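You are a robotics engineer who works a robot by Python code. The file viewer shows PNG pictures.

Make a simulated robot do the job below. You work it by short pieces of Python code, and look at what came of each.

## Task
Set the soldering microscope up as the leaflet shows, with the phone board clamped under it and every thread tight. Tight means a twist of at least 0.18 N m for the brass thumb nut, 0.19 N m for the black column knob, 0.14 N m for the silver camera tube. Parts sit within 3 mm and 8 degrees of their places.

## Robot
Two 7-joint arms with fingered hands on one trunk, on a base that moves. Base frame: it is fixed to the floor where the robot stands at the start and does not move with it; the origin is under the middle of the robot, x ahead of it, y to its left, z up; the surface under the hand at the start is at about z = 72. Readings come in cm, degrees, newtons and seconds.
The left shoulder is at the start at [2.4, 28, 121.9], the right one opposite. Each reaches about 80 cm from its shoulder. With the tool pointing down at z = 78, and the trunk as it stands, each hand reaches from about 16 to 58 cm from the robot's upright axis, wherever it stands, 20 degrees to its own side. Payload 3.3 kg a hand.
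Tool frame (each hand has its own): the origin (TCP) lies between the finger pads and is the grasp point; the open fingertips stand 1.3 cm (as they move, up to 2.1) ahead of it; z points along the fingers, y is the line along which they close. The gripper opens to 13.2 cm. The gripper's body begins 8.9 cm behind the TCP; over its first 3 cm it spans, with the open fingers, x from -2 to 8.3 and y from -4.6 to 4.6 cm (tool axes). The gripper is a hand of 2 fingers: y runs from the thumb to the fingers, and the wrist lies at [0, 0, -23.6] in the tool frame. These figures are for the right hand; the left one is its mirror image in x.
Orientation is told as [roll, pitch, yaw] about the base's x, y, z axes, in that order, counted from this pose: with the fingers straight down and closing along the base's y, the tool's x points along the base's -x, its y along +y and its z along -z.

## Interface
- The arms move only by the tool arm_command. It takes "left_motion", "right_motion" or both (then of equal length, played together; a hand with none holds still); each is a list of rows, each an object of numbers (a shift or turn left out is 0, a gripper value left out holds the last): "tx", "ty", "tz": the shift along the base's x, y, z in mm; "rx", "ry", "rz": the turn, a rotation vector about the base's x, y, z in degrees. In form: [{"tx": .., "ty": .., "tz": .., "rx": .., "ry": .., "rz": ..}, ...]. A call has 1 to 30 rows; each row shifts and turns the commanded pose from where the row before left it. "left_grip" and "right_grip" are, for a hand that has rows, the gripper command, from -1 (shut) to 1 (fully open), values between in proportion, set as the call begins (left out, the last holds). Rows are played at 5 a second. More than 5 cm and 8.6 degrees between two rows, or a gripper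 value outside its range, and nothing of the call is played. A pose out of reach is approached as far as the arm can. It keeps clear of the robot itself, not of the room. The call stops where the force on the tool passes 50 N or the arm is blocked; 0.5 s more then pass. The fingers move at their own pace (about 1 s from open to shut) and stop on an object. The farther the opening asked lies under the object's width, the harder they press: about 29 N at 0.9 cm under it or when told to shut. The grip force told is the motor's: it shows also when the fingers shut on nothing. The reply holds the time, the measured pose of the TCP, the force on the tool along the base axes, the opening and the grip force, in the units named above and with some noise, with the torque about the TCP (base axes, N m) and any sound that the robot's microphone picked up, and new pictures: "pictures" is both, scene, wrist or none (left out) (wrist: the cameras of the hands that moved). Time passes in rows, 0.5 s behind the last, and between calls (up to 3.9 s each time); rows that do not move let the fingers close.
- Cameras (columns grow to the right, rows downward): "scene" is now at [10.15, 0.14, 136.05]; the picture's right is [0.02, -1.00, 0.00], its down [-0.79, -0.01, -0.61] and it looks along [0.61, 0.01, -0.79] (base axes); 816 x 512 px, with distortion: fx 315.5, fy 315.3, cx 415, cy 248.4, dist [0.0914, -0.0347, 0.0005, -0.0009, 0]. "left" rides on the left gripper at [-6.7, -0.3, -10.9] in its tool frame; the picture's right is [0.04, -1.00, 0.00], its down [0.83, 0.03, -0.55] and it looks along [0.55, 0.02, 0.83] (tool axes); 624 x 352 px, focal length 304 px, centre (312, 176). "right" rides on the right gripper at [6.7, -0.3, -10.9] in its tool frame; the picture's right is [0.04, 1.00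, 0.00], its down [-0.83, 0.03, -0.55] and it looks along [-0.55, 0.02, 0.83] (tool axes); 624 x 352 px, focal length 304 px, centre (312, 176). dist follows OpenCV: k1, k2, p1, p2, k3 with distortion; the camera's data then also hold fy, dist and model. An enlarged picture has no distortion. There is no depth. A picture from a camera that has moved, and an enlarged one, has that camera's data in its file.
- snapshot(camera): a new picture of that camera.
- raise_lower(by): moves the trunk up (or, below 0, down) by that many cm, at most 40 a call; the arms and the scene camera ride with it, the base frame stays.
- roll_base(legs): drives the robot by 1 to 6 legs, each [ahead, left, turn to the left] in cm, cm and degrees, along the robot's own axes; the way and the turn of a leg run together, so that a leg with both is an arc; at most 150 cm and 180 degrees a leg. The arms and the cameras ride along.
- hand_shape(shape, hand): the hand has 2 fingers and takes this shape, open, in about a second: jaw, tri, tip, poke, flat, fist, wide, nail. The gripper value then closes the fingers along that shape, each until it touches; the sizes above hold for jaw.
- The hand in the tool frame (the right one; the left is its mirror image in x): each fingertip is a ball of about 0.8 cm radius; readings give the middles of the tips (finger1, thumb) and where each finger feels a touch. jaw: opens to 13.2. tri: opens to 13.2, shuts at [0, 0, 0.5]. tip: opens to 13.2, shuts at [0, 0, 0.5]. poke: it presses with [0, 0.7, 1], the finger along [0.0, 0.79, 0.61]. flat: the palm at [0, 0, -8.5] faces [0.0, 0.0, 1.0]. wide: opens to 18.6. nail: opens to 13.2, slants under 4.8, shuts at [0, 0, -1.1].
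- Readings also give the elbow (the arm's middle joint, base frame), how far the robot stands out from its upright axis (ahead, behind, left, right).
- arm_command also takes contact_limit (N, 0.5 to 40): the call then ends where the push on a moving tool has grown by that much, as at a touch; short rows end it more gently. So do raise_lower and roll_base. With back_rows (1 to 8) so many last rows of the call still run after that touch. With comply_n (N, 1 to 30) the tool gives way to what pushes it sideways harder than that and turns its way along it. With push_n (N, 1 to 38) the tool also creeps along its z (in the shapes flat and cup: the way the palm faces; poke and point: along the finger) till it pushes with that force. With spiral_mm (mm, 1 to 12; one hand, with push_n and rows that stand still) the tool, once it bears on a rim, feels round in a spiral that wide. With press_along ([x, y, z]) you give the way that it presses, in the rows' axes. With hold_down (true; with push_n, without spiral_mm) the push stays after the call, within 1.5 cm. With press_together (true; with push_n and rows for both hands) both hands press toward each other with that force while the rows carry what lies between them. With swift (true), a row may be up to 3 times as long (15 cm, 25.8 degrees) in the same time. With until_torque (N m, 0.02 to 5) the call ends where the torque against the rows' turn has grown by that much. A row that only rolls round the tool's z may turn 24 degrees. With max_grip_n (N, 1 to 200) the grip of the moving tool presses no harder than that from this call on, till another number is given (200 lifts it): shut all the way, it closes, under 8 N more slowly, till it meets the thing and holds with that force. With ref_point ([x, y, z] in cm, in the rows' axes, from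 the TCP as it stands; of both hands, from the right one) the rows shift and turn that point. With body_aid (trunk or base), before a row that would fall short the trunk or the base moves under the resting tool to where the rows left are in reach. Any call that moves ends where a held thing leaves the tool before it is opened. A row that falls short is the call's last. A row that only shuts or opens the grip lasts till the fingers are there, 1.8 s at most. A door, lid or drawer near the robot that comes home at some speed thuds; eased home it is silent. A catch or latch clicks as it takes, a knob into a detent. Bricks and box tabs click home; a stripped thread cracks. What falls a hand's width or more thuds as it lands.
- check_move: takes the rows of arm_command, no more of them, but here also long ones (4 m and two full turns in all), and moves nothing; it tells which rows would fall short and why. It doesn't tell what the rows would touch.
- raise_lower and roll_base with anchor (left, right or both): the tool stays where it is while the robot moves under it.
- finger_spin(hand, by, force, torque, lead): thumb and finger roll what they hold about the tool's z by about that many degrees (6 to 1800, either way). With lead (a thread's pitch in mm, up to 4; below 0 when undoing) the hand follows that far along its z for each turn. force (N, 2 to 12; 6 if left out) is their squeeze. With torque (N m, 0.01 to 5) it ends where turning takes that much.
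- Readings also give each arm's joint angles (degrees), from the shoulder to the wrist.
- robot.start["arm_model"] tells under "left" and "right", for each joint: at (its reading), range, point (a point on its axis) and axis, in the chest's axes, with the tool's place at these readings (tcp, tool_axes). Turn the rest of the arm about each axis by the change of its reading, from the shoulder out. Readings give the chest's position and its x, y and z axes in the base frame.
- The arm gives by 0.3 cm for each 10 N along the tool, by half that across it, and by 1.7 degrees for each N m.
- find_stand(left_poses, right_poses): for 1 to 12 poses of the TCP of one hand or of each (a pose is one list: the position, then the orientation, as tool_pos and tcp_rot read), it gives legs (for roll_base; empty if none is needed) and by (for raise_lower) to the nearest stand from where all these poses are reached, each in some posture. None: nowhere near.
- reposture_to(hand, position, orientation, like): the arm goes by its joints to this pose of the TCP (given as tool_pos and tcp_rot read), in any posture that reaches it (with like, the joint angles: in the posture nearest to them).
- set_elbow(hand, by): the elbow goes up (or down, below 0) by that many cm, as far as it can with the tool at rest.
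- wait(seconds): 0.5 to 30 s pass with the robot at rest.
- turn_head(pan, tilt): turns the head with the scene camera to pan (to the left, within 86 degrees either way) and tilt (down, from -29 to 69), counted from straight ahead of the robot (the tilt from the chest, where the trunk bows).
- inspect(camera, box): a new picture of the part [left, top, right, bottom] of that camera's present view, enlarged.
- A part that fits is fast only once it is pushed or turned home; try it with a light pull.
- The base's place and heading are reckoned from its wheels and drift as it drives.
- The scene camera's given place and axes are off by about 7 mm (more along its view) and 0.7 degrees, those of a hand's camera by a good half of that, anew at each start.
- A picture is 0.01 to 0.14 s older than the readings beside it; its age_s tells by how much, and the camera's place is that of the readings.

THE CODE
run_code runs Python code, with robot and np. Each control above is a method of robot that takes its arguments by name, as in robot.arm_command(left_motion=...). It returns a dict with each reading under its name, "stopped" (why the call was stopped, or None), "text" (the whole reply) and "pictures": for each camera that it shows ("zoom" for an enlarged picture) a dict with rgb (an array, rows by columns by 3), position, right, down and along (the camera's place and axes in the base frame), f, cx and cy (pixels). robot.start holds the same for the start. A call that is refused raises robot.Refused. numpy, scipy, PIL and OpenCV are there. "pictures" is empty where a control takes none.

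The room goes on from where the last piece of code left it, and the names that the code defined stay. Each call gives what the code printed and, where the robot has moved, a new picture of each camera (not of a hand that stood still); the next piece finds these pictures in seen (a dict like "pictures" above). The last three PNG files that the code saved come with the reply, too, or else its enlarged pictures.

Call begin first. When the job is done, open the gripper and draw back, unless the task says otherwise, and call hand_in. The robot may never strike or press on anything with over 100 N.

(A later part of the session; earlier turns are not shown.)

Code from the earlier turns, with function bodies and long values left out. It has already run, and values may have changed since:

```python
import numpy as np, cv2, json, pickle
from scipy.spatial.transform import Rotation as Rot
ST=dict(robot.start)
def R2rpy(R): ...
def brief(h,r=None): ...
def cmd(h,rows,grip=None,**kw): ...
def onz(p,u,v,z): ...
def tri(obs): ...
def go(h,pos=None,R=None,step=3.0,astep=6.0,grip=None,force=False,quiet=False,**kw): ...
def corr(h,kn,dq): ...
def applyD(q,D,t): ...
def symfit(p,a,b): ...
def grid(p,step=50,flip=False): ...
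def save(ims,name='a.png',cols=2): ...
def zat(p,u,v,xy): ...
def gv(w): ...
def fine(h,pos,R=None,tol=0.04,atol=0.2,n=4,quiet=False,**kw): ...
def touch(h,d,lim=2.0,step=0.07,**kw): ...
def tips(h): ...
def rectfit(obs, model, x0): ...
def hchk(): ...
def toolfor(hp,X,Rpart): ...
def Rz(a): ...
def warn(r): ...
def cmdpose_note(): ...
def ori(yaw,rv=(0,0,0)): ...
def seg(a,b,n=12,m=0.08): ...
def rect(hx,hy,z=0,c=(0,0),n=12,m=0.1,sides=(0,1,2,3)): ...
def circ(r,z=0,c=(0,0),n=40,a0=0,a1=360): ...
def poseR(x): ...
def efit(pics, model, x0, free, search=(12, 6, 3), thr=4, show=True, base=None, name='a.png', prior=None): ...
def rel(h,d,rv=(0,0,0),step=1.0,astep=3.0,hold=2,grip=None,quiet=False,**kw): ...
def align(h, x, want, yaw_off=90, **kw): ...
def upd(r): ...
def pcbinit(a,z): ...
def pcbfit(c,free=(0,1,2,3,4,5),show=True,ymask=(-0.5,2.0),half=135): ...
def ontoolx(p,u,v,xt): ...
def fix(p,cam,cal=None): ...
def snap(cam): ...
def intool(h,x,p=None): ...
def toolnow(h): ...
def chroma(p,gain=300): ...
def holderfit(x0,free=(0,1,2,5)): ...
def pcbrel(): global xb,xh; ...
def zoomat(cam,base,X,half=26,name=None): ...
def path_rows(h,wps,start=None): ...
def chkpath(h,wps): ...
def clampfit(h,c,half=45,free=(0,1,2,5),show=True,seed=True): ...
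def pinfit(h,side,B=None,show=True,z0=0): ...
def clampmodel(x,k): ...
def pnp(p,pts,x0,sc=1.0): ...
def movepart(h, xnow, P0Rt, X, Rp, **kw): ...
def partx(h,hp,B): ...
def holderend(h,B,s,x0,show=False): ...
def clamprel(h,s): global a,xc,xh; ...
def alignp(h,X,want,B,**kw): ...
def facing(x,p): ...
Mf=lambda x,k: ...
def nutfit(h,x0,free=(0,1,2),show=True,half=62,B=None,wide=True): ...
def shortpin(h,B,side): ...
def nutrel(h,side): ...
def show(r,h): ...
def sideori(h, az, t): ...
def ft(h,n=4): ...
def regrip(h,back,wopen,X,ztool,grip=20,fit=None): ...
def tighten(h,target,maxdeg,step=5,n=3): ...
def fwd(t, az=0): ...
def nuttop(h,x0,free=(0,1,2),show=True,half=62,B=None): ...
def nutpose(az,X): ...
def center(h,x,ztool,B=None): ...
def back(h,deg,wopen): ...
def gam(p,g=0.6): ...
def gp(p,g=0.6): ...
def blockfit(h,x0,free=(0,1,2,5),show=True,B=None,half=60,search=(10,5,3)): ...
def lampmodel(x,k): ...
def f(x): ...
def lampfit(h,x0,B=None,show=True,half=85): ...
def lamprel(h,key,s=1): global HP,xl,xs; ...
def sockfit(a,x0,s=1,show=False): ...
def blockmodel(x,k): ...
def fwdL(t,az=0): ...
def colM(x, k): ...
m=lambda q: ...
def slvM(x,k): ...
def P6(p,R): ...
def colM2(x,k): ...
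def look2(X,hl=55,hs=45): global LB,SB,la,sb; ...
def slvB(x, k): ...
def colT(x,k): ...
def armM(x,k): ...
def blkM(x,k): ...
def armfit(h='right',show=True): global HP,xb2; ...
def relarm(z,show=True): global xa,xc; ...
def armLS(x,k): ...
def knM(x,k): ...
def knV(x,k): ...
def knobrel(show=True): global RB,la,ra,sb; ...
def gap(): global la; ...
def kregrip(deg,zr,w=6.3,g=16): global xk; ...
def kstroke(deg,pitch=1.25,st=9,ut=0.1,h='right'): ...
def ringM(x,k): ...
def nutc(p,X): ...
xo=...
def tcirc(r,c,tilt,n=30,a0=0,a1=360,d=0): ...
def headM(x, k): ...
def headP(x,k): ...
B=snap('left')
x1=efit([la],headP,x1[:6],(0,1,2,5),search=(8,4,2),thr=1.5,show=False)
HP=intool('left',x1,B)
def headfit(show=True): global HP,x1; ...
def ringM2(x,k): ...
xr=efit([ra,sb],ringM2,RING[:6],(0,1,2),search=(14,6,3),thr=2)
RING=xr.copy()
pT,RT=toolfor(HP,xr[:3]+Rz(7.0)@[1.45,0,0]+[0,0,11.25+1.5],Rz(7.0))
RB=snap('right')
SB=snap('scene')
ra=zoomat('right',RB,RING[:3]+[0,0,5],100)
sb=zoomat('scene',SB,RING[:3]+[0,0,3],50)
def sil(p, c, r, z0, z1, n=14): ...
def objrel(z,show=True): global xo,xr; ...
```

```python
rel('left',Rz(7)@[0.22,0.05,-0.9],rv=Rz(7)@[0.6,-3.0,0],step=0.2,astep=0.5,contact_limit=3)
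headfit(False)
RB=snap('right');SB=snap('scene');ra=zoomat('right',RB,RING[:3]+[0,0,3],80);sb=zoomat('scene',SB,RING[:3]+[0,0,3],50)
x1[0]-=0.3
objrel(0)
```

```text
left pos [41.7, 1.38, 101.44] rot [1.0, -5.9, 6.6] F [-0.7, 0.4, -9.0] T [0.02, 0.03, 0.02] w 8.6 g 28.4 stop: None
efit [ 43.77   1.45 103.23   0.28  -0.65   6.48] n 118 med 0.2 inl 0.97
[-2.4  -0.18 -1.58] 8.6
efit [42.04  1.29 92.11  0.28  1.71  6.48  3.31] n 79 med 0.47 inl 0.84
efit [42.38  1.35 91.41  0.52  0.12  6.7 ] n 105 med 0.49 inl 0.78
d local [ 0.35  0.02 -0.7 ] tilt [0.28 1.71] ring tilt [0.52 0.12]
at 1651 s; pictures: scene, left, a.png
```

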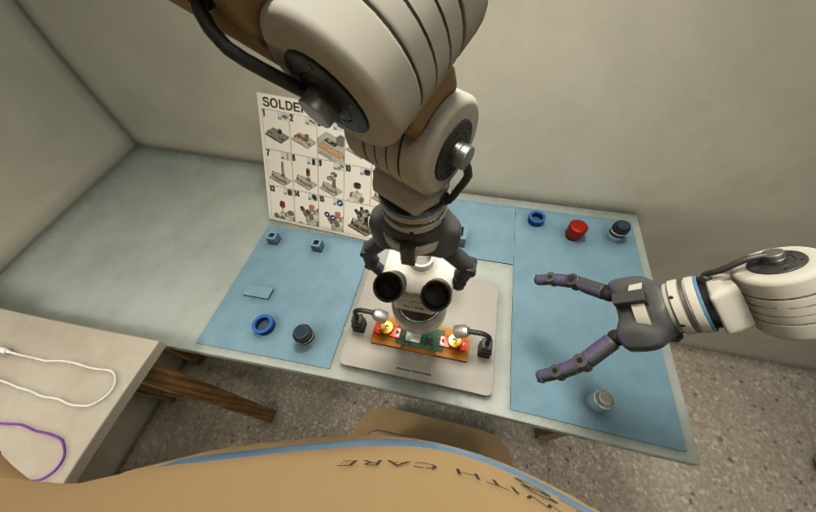

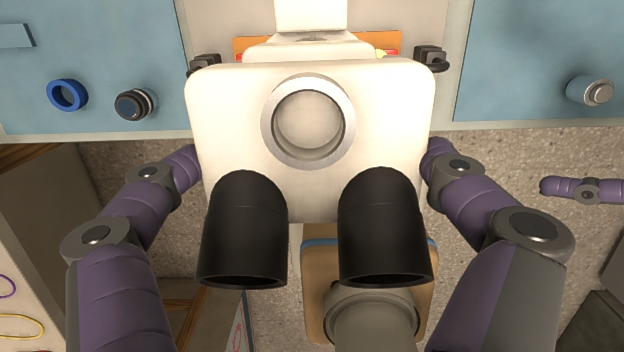

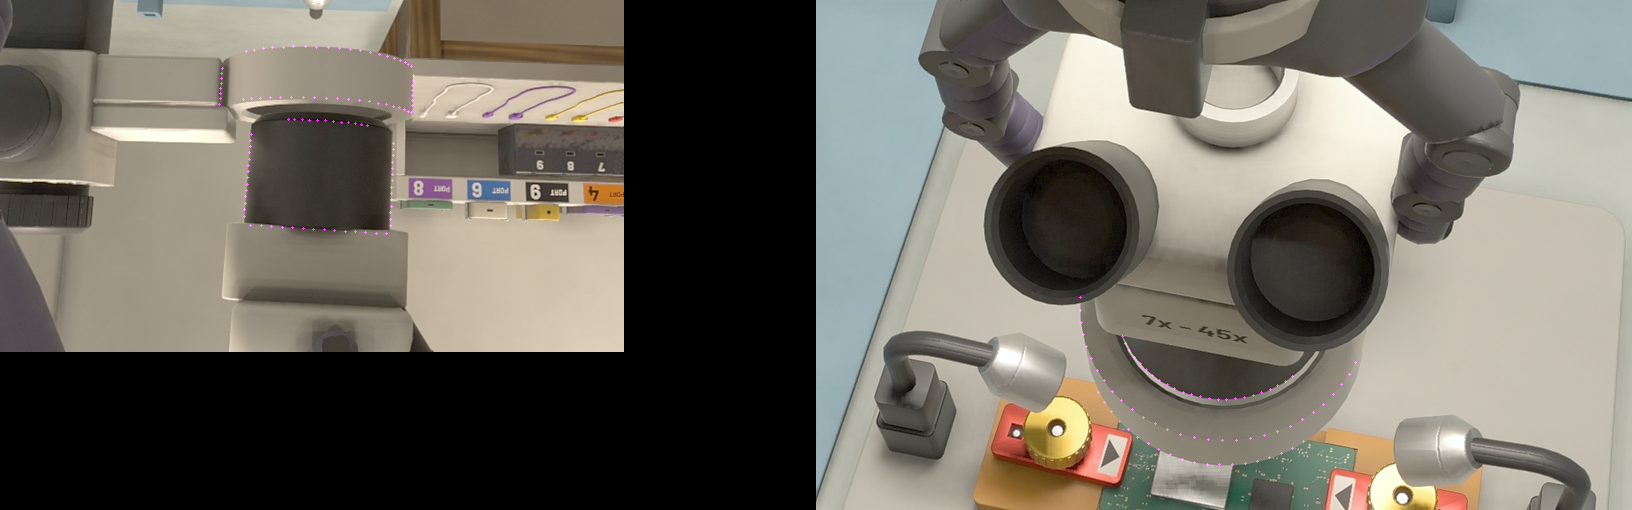

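```python
rel('left',Rz(7)@[0.1,0.0,-0.1],rv=Rz(7)@[0,-0.8,0],step=0.2,astep=0.5,quiet=True)
r=touch('left',[0,0,-2.0],lim=4,step=0.07);print(r['stopped']);print(ft('left',3))
RB=snap('right');ra=zoomat('right',RB,RING[:3]+[0,0,2],80);save([gp(ra)])
```

```text
left pos [41.66, 1.46, 99.24] rot [0.9, -6.7, 6.7] F [0.4, 0.3, -9.6] T [-0.02, 0.04, 0.03] w 8.61 g 29.0 stop: None
None
(array([ 0.5 , -0.37, -9.67]), array([0.01, 0.03, 0.02]))
at 1659 s; pictures: scene, left, a.png
```

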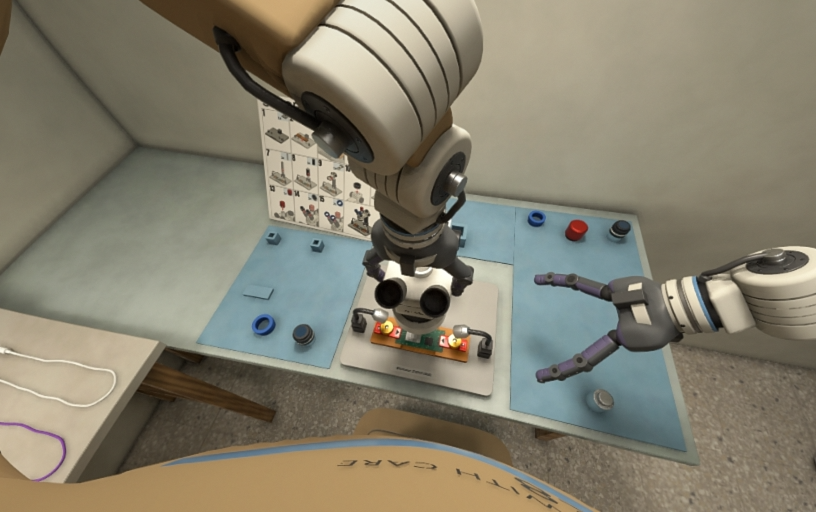

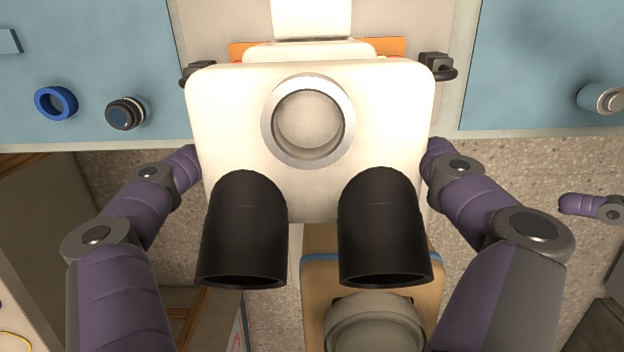

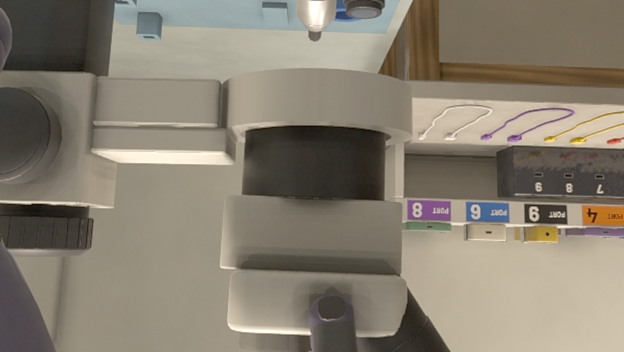

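```python
r=touch('left',[0,0,-3.6],lim=5,step=0.1);print(r['stopped']);print(ft('left',3))
RB=snap('right');ra=zoomat('right',RB,RING[:3]+[1,0,1.5],55);headfit(False);save([gp(ra)])
```

```text
left pos [41.65, 1.49, 96.39] rot [1.0, -6.7, 6.8] F [-1.7, -0.2, -6.8] T [0.02, 0.03, 0.04] w 8.6 g 29.3 stop: stopped in row 4 (left hand): the force on the tool changed by as much as was asked; the commanded pose now lies on the row's line, as far along as the tool got
stopped in row 4 (left hand): the force on the tool changed by as much as was asked; the commanded pose now lies on the row's line, as far along as the tool got
(array([-1.53,  0.3 , -6.63]), array([0.02, 0.02, 0.03]))
efit [43.81  1.41 98.15  0.1  -1.97  6.61] n 118 med 0.23 inl 1.0
[-2.37 -0.16 -1.58] 8.6
at 1668 s; pictures: scene, left, a.png
```

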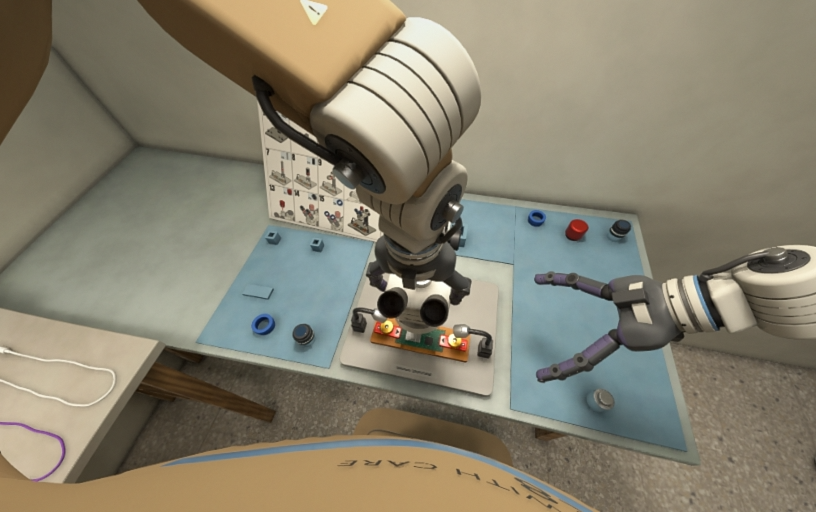

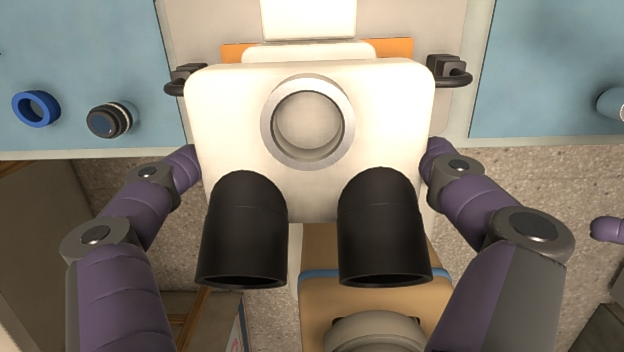

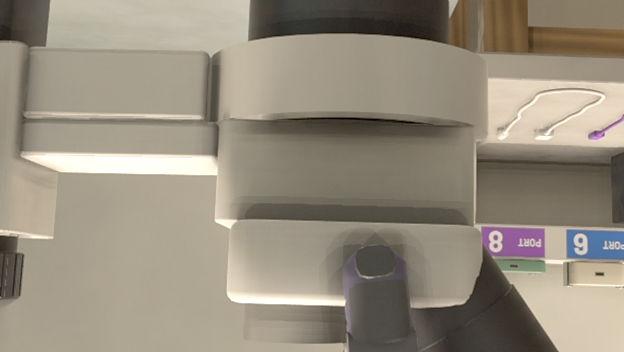

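```python
r=touch('left',[0,0,-0.6],lim=9,step=0.04);print(r['stopped']);print(ft('left',3))
r=cmd('left',[{'tx':0}]*6,gv(12));brief('left')
rel('left',[0,0,7],step=0.8,contact_limit=3)
RB=snap('right');ra=zoomat('right',RB,RING[:3]+[1,0,3.5],70)
LB=snap('left');la=zoomat('left',LB,[42,1.4,98],110);SB=snap('scene');sb=zoomat('scene',SB,[41,1.3,98],45);save([gp(ra),gp(la),gp(sb)])
```

```text
left pos [41.66, 1.31, 96.23] rot [1.1, -6.7, 6.8] F [-2.5, 0.5, -6.0] T [0.02, 0.03, 0.03] w 8.59 g 28.9 stop: stopped in row 11 (left hand): the force on the tool changed by as much as was asked; the commanded pose now lies on the row's line, as far along as the tool got
stopped in row 11 (left hand): the force on the tool changed by as much as was asked; the commanded pose now lies on the row's line, as far along as the tool got
(array([-2.23,  0.4 , -6.17]), array([0.04, 0.  , 0.03]))
left pos [41.76, 1.46, 96.19] rot [1.0, -6.8, 6.7] F [0.2, -0.8, -0.4] T [0.0, -0.03, -0.01] w 12.05 g 0.1 stop: None
left pos [41.74, 1.41, 103.32] rot [1.0, -6.8, 6.7] F [-1.0, 0.5, 0.3] T [0.0, 0.02, 0.01] w 12.05 g 0.1 stop: None
at 1677 s; pictures: scene, left, a.png
```

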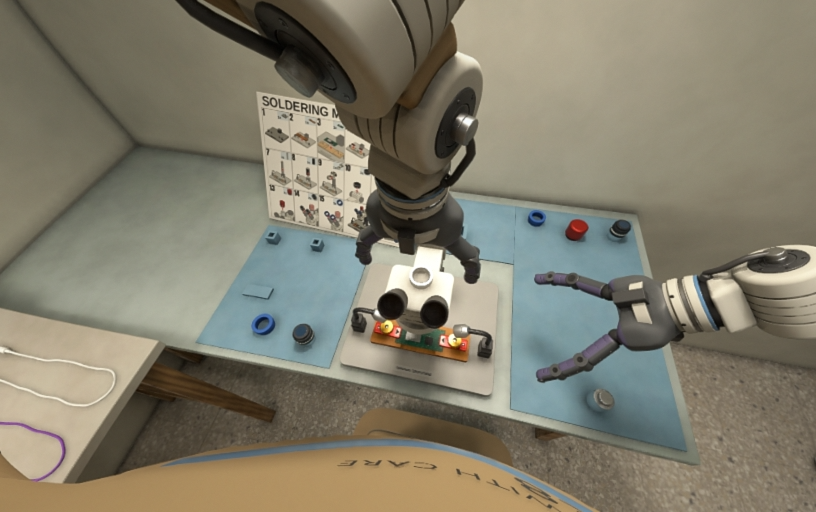

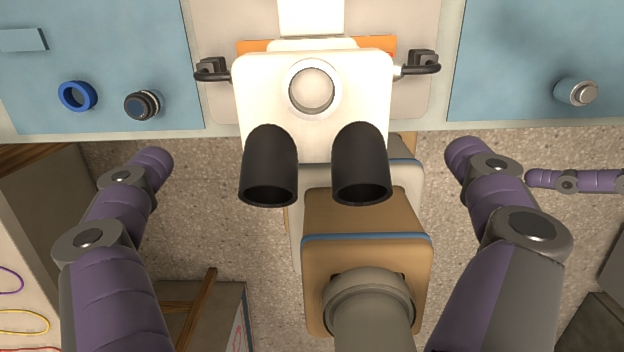

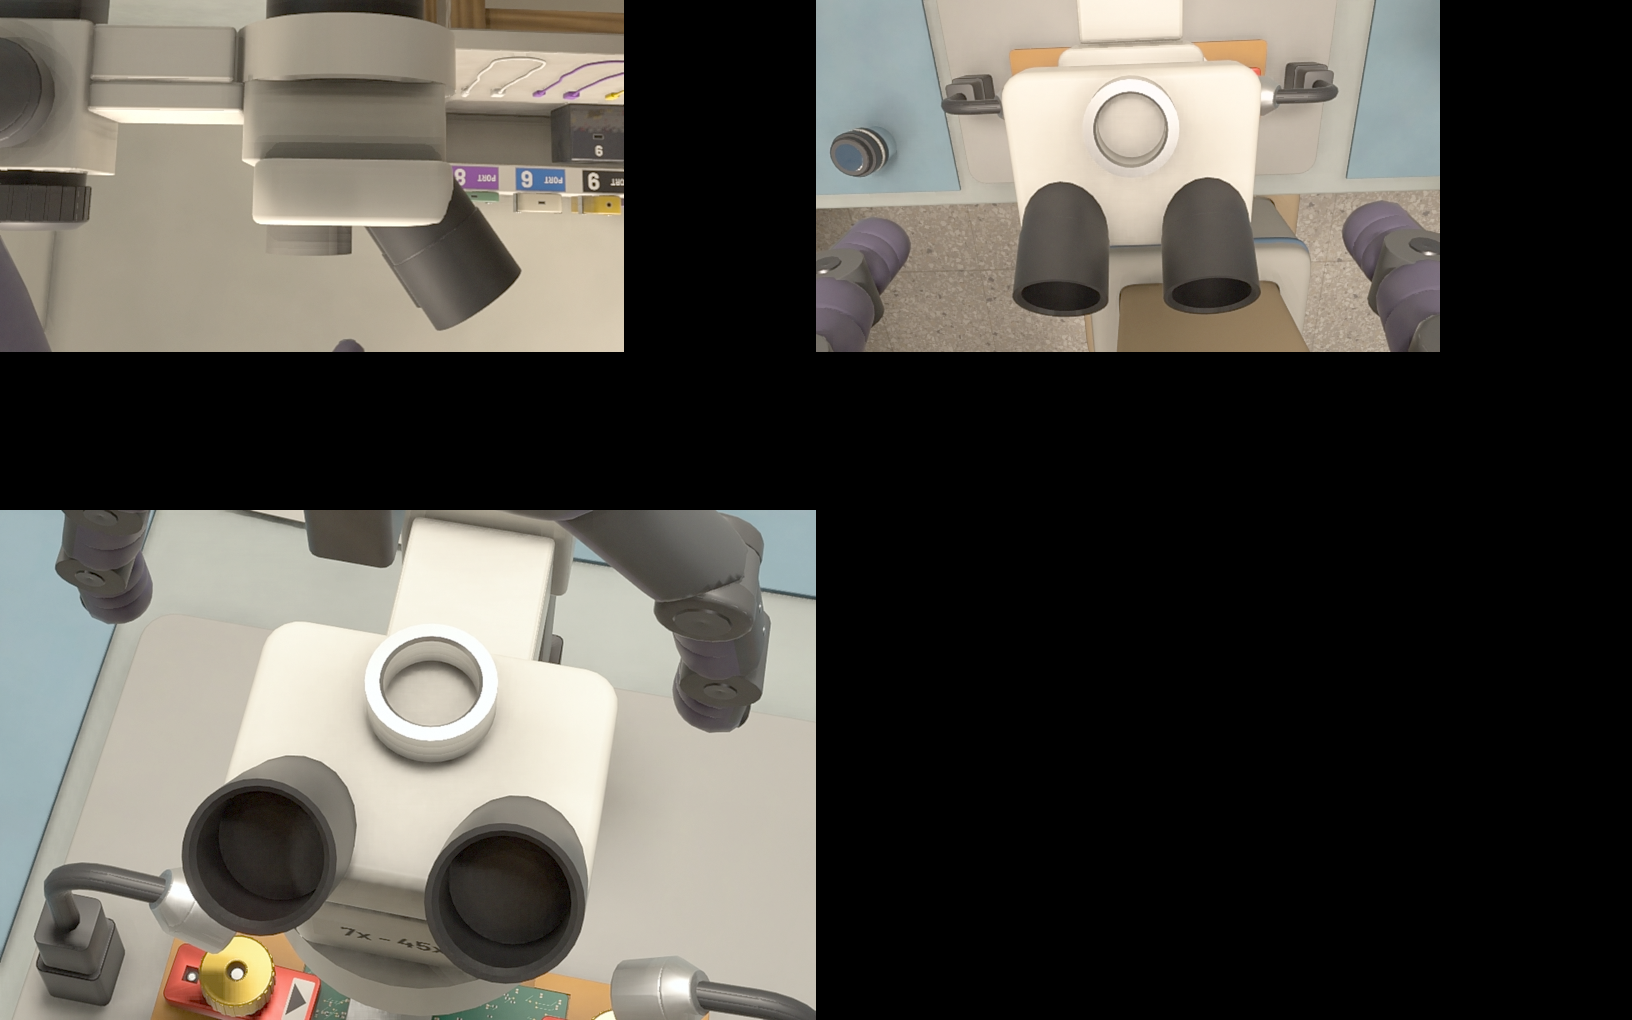

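```python
pics=[gp(la),gp(sb),gp(ra)]
def tsil(p,x,c,tilt,r,d0,d1,n=10):
    Rr=Rot.from_rotvec([0,-np.radians(tilt),0]).as_matrix();cam=Rr.T@(poseR(x).T@(p['position']-x[:3])-np.array(c))
    M=sil(p,cam,r,d0,d1,n);return np.c_[M[:,:3]@Rr.T+c,M[:,3:]@Rr.T]
def headM3(x,k):
    mx,my,mz,tl,ro,ri=x[6:12]
    if k<2:
        M=[circ(1.69,0,n=24),circ(1.31,-0.05,n=20)]
        for s in(1,-1): M+=[tcirc(ro,[mx,s*my,mz],tl,24)]+([tcirc(ri,[mx,s*my,mz],tl,20)] if k==1 else [tsil(pics[k],x,[mx,s*my,mz],tl,ro,-1.8,-0.2)])
    else:
        c=poseR(x).T@(pics[k]['position']-x[:3])
        M=[tsil(pics[k],x,[mx,-my,mz],tl,ro,-2.2,-0.2,12),tcirc(ro,[mx,-my,mz],tl,16,200,340),sil(pics[k],c,1.69,-0.7,-0.1,5),circ(1.69,0,n=10,a0=220,a1=320)]
    return np.vstack(M)
xh=efit(pics,headM3,[43.85,1.45,98.1,0,0,6.7,-6.09,2.9,1.35,35,1.85,1.52],(0,1,2,5),search=(12,6,3),thr=1.5,show=False)
xh=efit(pics,headM3,xh,(0,1,2,4,5,6,7,8,9,10,11),search=(6,4,2),thr=1.5,prior={4:0.05})
```

```text
efit [43.61  1.48 97.77  0.    0.    7.03 -6.09  2.9   1.35 35.    1.85  1.52] n 269 med 0.92 inl 0.69
efit [43.57  1.49 97.82  0.   -0.01  6.61 -6.15  2.9   1.22 37.16  1.86  1.52] n 318 med 0.79 inl 0.73
at 1677 s; pictures: a.png
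```

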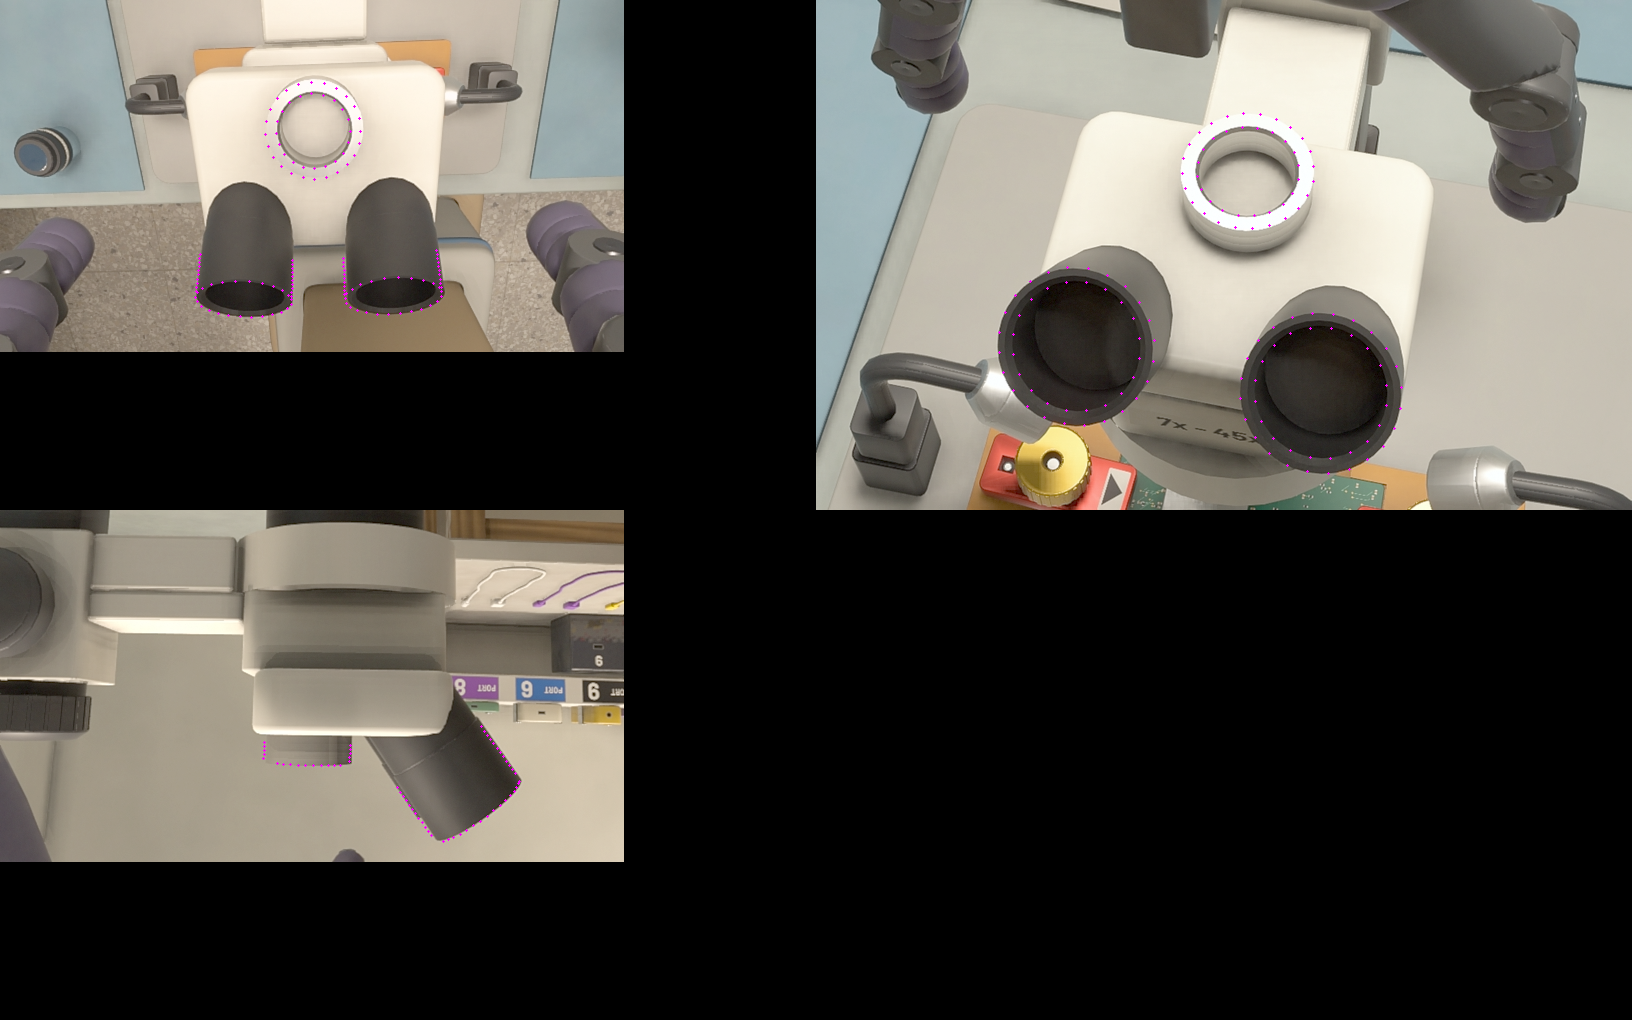

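```python
HEADI=xh.copy()
rel('left',[0,0,3],quiet=True)
go('left',[41,20,106],ori(60),step=2,astep=5)
go('right',[43,-34,90],sideori('right',97,30),step=2,astep=4)
go('right',[42.3,-41,81],sideori('right',97,30),step=1.5,contact_limit=3)
T0=np.array([41,-32.3,75])
RB=snap('right');SB=snap('scene');ra=zoomat('right',RB,T0,60);sb=zoomat('scene',SB,T0,22);save([ra,sb])
```

```text
left pos [40.87, 20.27, 106.04] rot [-0.1, -0.1, 59.9] F [-0.1, 0.5, 0.1] T [0.01, -0.01, -0.02] w 12.05 g 0.1 stop: None
right pos [43.2, -34.04, 90.02] rot [0.0, -30.1, 96.9] F [0.2, 0.7, 0.3] T [0.01, 0.0, 0.02] w 13.18 g 0.1 stop: None
right pos [42.29, -40.83, 80.9] rot [0.0, -30.1, 96.9] F [-0.4, -0.2, -0.4] T [0.02, 0.01, 0.01] w 13.18 g 0.0 stop: None
at 1689 s; pictures: scene, right, left, a.png
```

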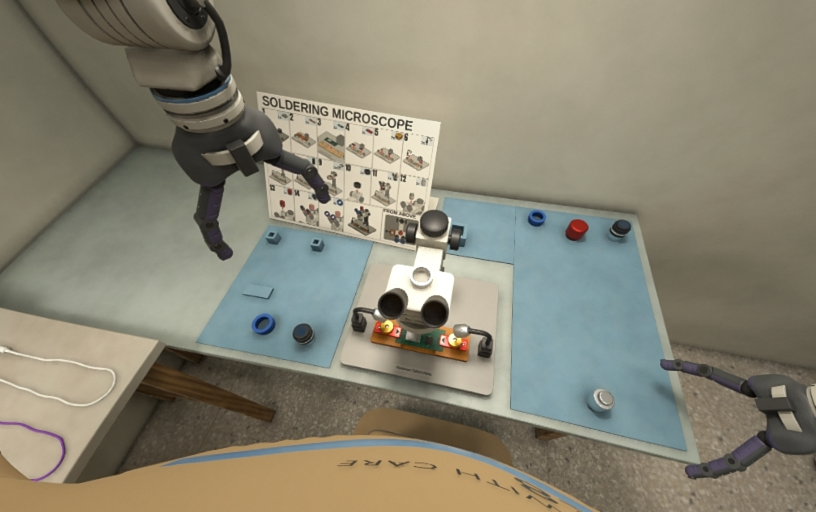

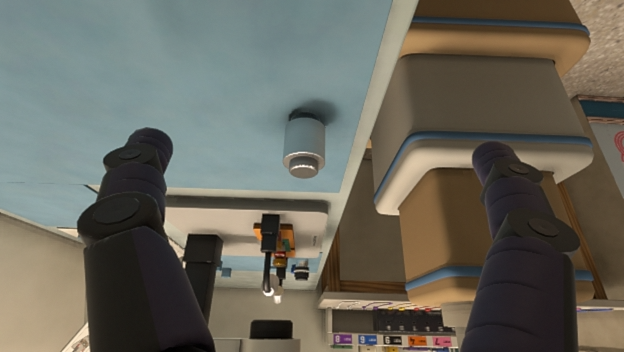

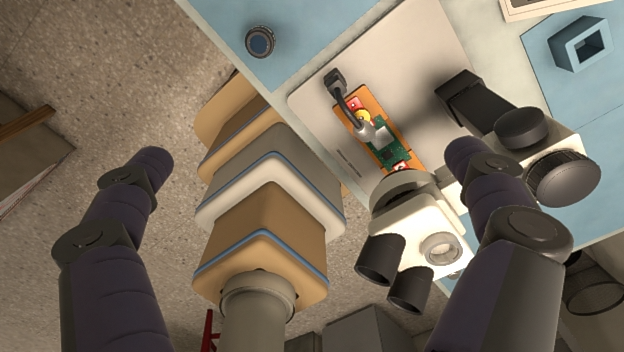

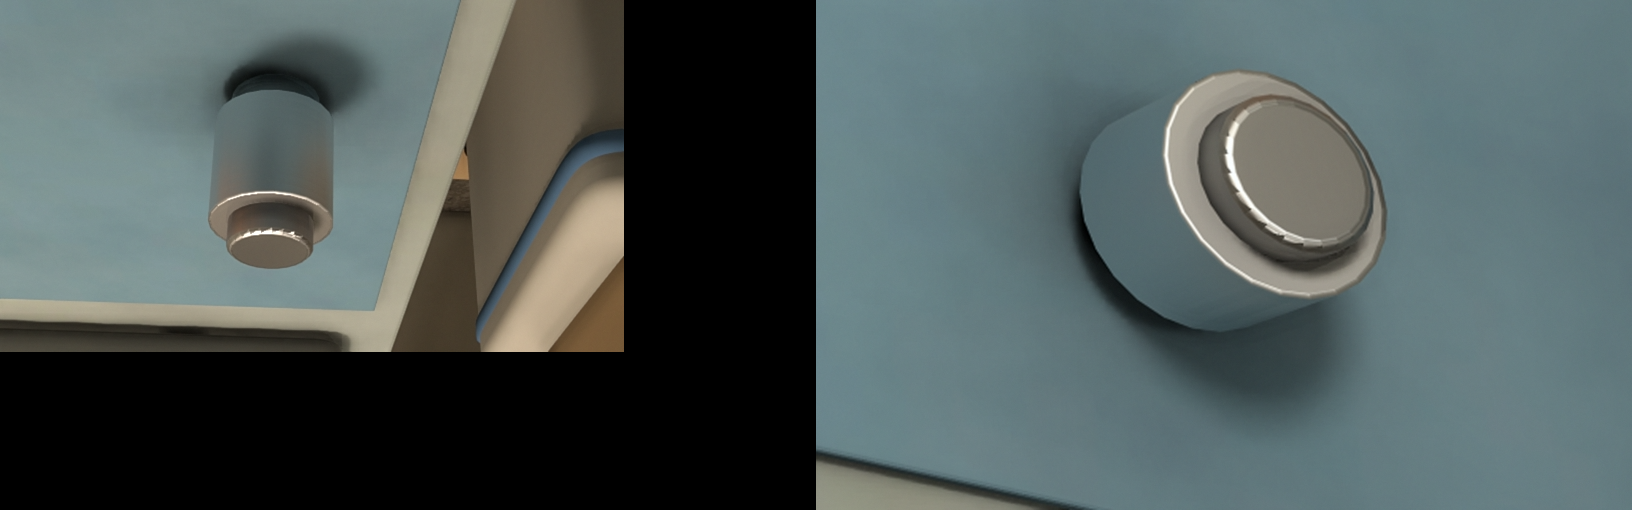

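```python
X,e=tri([(ra,270,250),(sb,483,172)]);print(X,e)
pics=[ra,sb]
def tubM(x,k):  # origin: top of the spigot
    r1,h1,r2,h2,r3,h3=x[6:12];c=poseR(x).T@(pics[k]['position']-x[:3]);a=np.degrees(np.arctan2(c[1],c[0]))
    M=[circ(r1-0.04,-0.02,n=16,a0=a+110,a1=a+250),circ(r2,-h1-0.04,n=14,a0=a-100,a1=a+100),circ(r2,-h2,n=14,a0=a-70,a1=a+70),sil(pics[k],c,r2,-h2+0.3,-h1-0.3,8)]
    if k==0: M+=[circ(r3,-h3,n=12,a0=a-50,a1=a+50),sil(pics[k],c,r1,-h1+0.1,-0.15,4)]
    else: M+=[circ(r2,-h1-0.04,n=14,a0=a+100,a1=a+260)]
    return np.vstack(M)
xt=efit(pics,tubM,[*X,0,0,0,1.1,0.9,1.6,4.2,1.25,X[2]-72.5],(0,1,2,6,7,8,9,11),search=(8,5,3,2),thr=1.5)
print(xt[2]-xt[[7,9,11]])
```

```text
[ 41.96 -32.29  77.23] [0.07480824638343182, 0.07480824638343435]
efit [ 41.96 -32.39  77.36   0.     0.     0.     0.98   1.15   1.56   4.33   1.25   4.76] n 122 med 0.68 inl 0.78
[76.21 73.03 72.6 ]
at 1689 s; pictures: a.png
```

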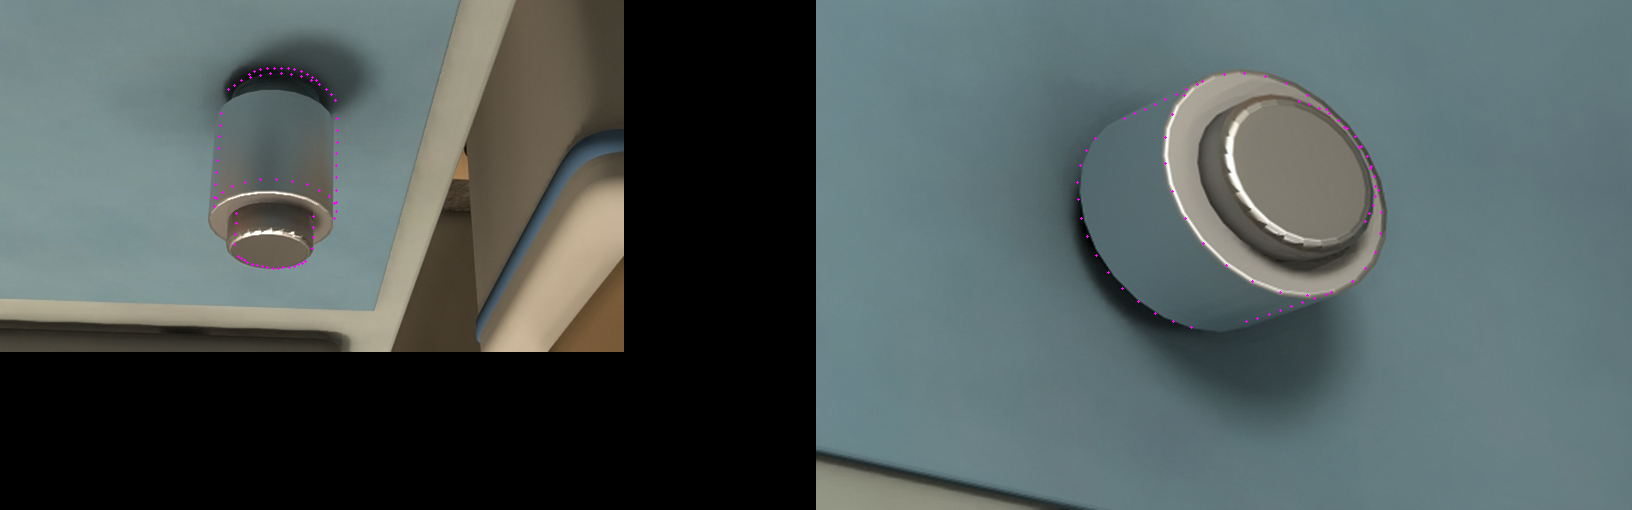

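```python
pics=[ra]
def tubM(x,k):  # origin: bottom centre
    r1,z1,r2,z2,z3,r3=x[6:12];c=poseR(x).T@(pics[k]['position']-x[:3]);a=np.degrees(np.arctan2(c[1],c[0]))
    return np.vstack([circ(r1-0.06,z1,n=16,a0=a+110,a1=a+250),circ(r2,z2-0.06,n=14,a0=a-100,a1=a+100),circ(r2,z3,n=14,a0=a-70,a1=a+70),sil(pics[k],c,r2,z3+0.3,z2-0.3,8),circ(r3,0.02,n=14,a0=a-75,a1=a+75),sil(pics[k],c,r1,z2+0.1,z1-0.15,4)])
c=onz(ra,275,73,72.5);c[:2]+=1.2*np.array([-0.12,0.99]);print(c,zat(ra,274,90,c[:2]+[0.19,-1.58]),zat(ra,271,192,c[:2]+[0.19,-1.58]),zat(ra,270,250,c[:2]))
xt=efit(pics,tubM,[*c,0,0,0,1.08,4.85,1.58,4.0,0.9,1.2],(0,1,6,7,8,9,10,11),search=(6,4,3,2),thr=1.5)
```

```text
[ 42.06 -32.06  72.5 ] 73.34792026098232 76.37193949937982 77.14122974948256
efit [ 42.1  -32.65  72.5    0.     0.     0.     1.07   4.95   1.56   4.22   1.25   0.88] n 82 med 0.16 inl 0.95
at 1689 s; pictures: a.png
```

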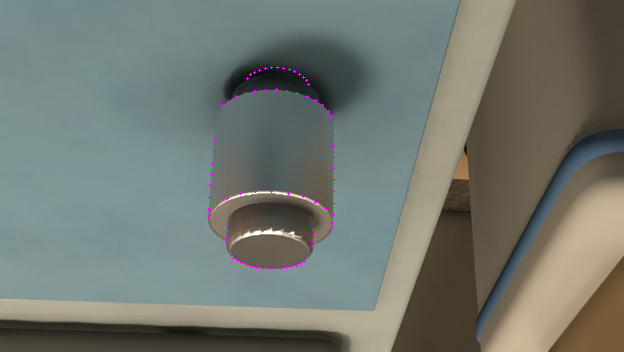

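```python
T0=np.array([42.05,-32.25,72.5])
rel('right',[0,0,4],quiet=True)
go('right',T0+[0,0,12],ori(110),step=2,astep=4,grip=gv(5.4))
go('right',T0+[0,0,8],ori(110),step=1,contact_limit=3)
def tubV(x,k): # origin: shoulder centre
    return np.vstack([circ(1.6,-0.04,n=40),circ(1.03,0.8,n=30)])
RB=snap('right');ra=zoomat('right',RB,T0+[0,0,3],50)
xt=efit([ra],tubV,[*T0[:2],76.45,0,0,0],(0,1),search=(20,10,5,2),thr=1.5,show=False)
xt=efit([ra],tubV,xt,(0,1,2),search=(4,2),thr=1.5)
```

```text
right pos [41.79, -32.27, 84.57] rot [0.1, 0.0, 109.6] F [0.5, 0.4, -0.2] T [0.01, -0.01, 0.0] w 5.21 g 0.0 stop: None
right pos [42.14, -32.3, 80.46] rot [0.3, 0.4, 110.2] F [0.1, -0.1, 0.8] T [-0.01, -0.01, -0.03] w 5.31 g 0.1 stop: None
efit [ 42.05 -31.94  76.45   0.     0.     0.  ] n 54 med 1.28 inl 0.57
efit [ 41.92 -31.73  75.88   0.     0.     0.  ] n 66 med 0.44 inl 0.89
at 1694 s; pictures: scene, right, a.png
```

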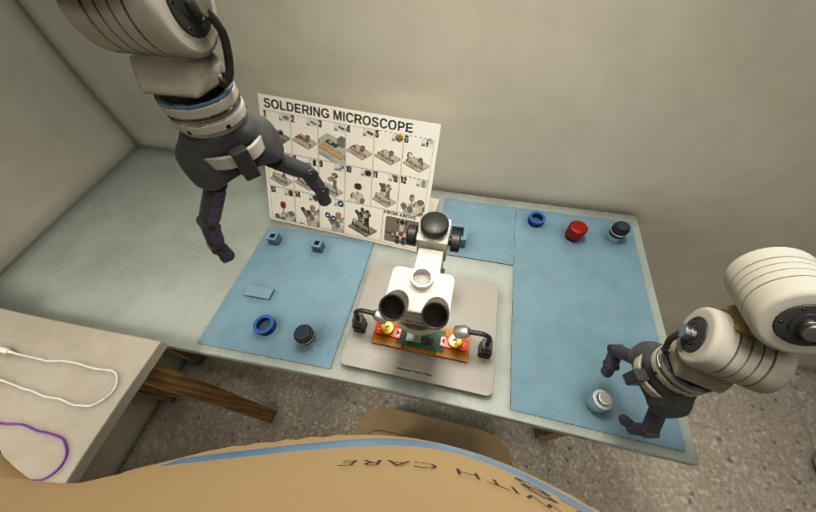

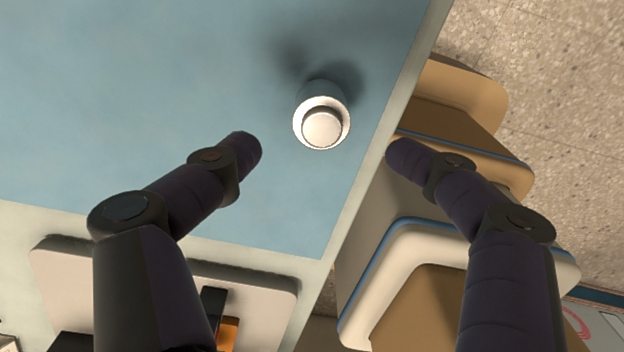

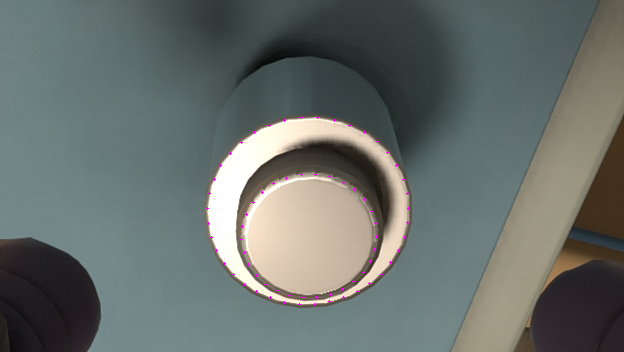

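```python
side=pics[0];pics=[side,ra]
def tub2(x,k):  # origin: shoulder centre
    r1,h1,r2,h2=x[6:10];c=poseR(x).T@(pics[k]['position']-x[:3]);a=np.degrees(np.arctan2(c[1],c[0]))
    if k==0: return np.vstack([circ(r1-0.06,h1,n=16,a0=a+110,a1=a+250),circ(r2,-0.06,n=14,a0=a-100,a1=a+100),circ(r2,-h2,n=14,a0=a-70,a1=a+70),sil(pics[k],c,r2,-h2+0.3,-0.3,8),sil(pics[k],c,r1,0.1,h1-0.15,4)])
    return np.vstack([circ(r2,-0.06,n=40),circ(r1,h1-0.1,n=24,a0=a+70,a1=a+290),circ(r2,-h2,n=14,a0=a-50,a1=a+50)])
xt=efit(pics,tub2,[42.05,-32.0,76.35,0,0,0,1.1,0.8,1.6,3.0],(0,1,2,6,7,8,9),search=(6,4,3,2),thr=1.5)
```

```text
efit [ 41.99 -31.89  76.28   0.     0.     0.     1.1    0.79   1.57   3.12] n 140 med 0.49 inl 0.95
at 1694 s; pictures: a.png
```

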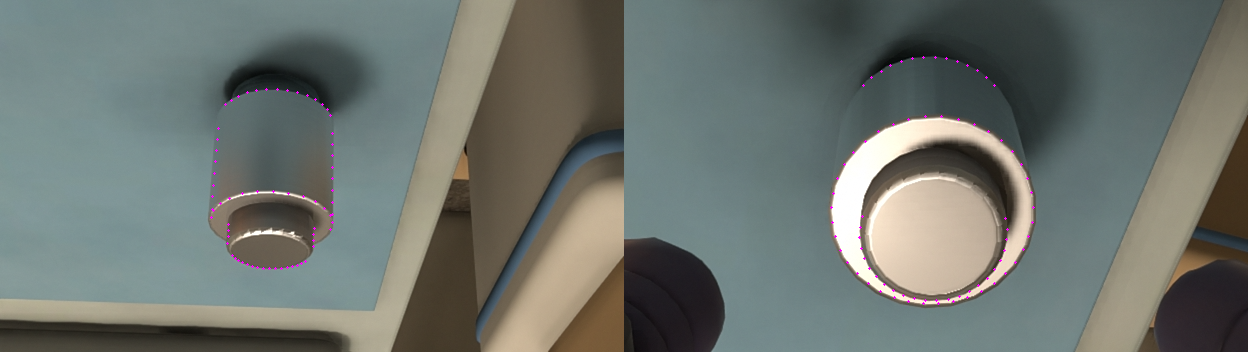

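```python
TUB=xt.copy()
def tubV(x,k): return np.vstack([circ(1.57,-0.06,n=40,a0=0,a1=360),circ(1.1,0.69,n=30)])
def tubfit(x0,free=(0,1),show=False,search=(8,4,2)):
    global B,ra
    B=snap('right');ra=zoomat('right',B,x0[:3],60);x=efit([ra],tubV,np.array(x0[:6]),free,search=search,thr=1.5,show=show);print(' in tool',intool('right',x,B)[0]);return x
G=np.r_[xt[:2],75.35]
alignp('right',G,[0,-0.03,0.45],RB,step=0.6,contact_limit=2.5,grip=gv(4.8))
for i in range(2):
    xt=tubfit(xt);G[:2]=xt[:2];P0,Rt=B['tool'];d=G-(P0+Rt@np.array([0,-0.03,0.45]));print(d)
    if np.linalg.norm(d)>0.07: rel('right',d,step=0.2,contact_limit=2.5)
    else: break
r=cmd('right',[{'tx':0}]*10,-1,max_grip_n=3);brief('right');print(ST['right_fingertips'])
r=cmd('right',[{'tx':0}]*4,-1,max_grip_n=14);brief('right')
xt=tubfit(xt,show=True);HP=intool('right',xt,B)
```

```text
right pos [42.13, -32.24, 75.87] rot [0.2, 0.4, 110.2] F [0.1, -0.8, -0.1] T [0.0, 0.02, 0.03] w 4.68 g 0.0 stop: None
efit [ 41.87 -31.94  76.28   0.     0.     0.  ] n 64 med 0.92 inl 0.75
 in tool [-0.18  0.02 -0.49]
[-0.11  0.16  0.01]
right pos [42.08, -31.92, 75.82] rot [0.2, 0.4, 110.2] F [-0.1, 0.5, -1.3] T [0.01, -0.01, -0.02] w 4.68 g 0.0 stop: None
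efit [ 41.95 -31.94  76.28   0.     0.     0.  ] n 63 med 0.97 inl 0.76
 in tool [ 0.12 -0.   -0.45]
[ 0.02 -0.11 -0.03]
right pos [42.05, -32.13, 75.84] rot [0.3, 0.4, 110.2] F [0.4, -0.1, -0.5] T [-0.01, 0.0, 0.0] w 4.68 g 0.0 stop: None
right pos [42.06, -32.12, 75.84] rot [0.2, 0.4, 110.2] F [-0.1, 0.5, -0.8] T [-0.01, 0.0, 0.03] w 2.7 g 2.8 stop: None
[[0.02, 2.14, 0.5], [0.03, -2.29, 0.52]]
right pos [42.05, -32.13, 75.83] rot [0.3, 0.4, 110.1] F [-0.2, -0.9, 0.7] T [0.02, -0.01, -0.01] w 2.65 g 13.5 stop: None
efit [ 41.92 -31.93  76.28   0.     0.     0.  ] n 62 med 1.08 inl 0.66
 in tool [-0.03  0.03 -0.5 ]
at 1702 s; pictures: scene, right, a.png
```

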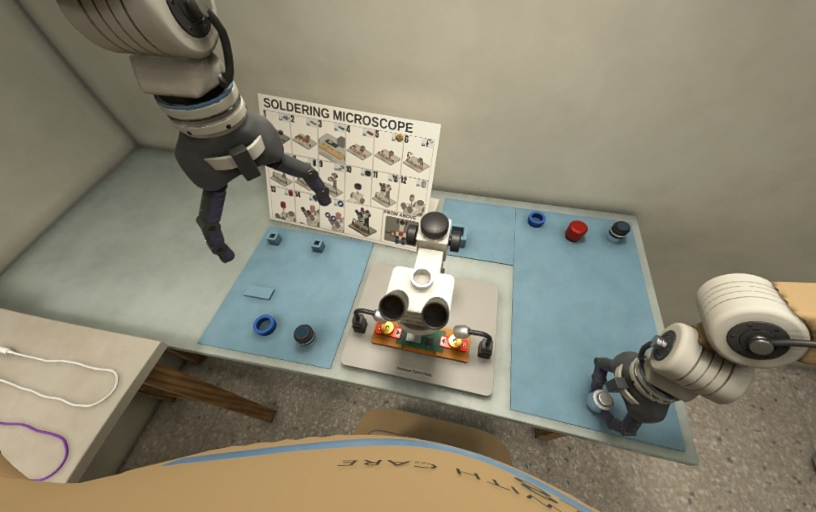

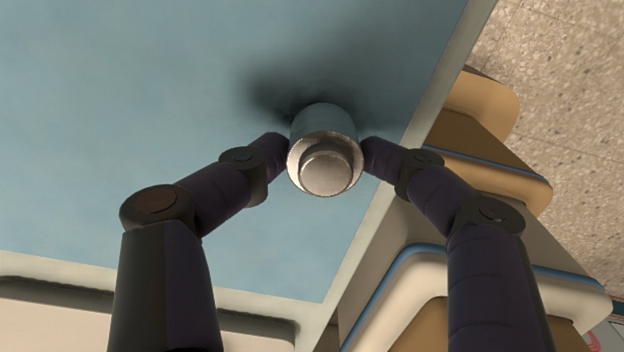

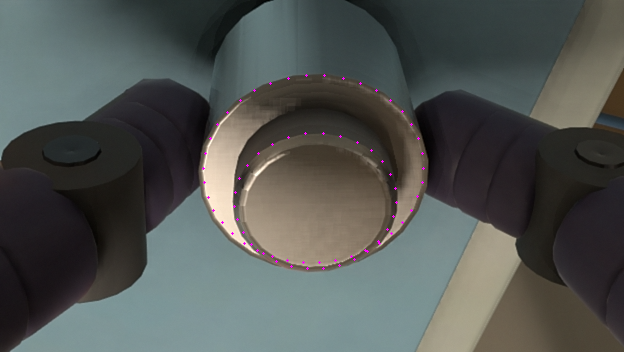

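```python
rel('right',[0,0,3],step=0.4,contact_limit=4);print(ft('right',3))
go('right',[46,-32,95],ori(130),step=1.5,astep=4)
upd(robot.raise_lower(by=6))
r=upd(robot.roll_base(legs=[[-1,14,0]]));print(r['stopped'],ST['robot x, y, heading']);brief('left');brief('right')
upd(robot.turn_head(pan=-12,tilt=56))
xt=tubfit(partx('right',HP,snap('right')),show=False)
PORT=HEADI[:3].copy()
chkpath('right',[(PORT+[1,-10,8],ori(160)),(PORT+[0,0,7],ori(187)),(PORT+[0,0,2.6],ori(187)),(PORT+[0,0,2.6],ori(90)),(PORT+[0,0,2.6],ori(0)),(PORT+[0,0,2.6],ori(-55))])
```

```text
right pos [41.99, -31.98, 78.99] rot [0.2, 0.4, 110.2] F [-0.8, 0.1, -0.4] T [-0.03, -0.01, -0.03] w 2.65 g 14.0 stop: None
(array([ 0.03,  0.17, -0.63]), array([0.01, 0.01, 0.  ]))
right pos [46.03, -32.15, 94.87] rot [-0.3, -0.6, 129.8] F [0.3, 0.0, -0.6] T [-0.01, -0.01, 0.01] w 2.64 g 14.3 stop: None
None [9.15, 4.83, 7.0]
left pos [38.42, 33.32, 111.91] rot [0.0, -0.2, 59.7] F [0.1, 0.3, 0.2] T [0.0, 0.01, 0.03] w 12.05 g 0.0 stop: None
right pos [43.3, -18.88, 100.78] rot [-0.2, -0.4, 130.1] F [-0.1, -0.5, -0.4] T [0.0, 0.0, -0.02] w 2.64 g 14.2 stop: None
efit [ 43.04 -18.7  101.21   0.7   -0.21  19.92] n 60 med 0.8 inl 0.72
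 in tool [-0.06  0.   -0.5 ]
every row is in reach
at 1713 s; pictures: scene, right, left, 2498_zoom.png
```

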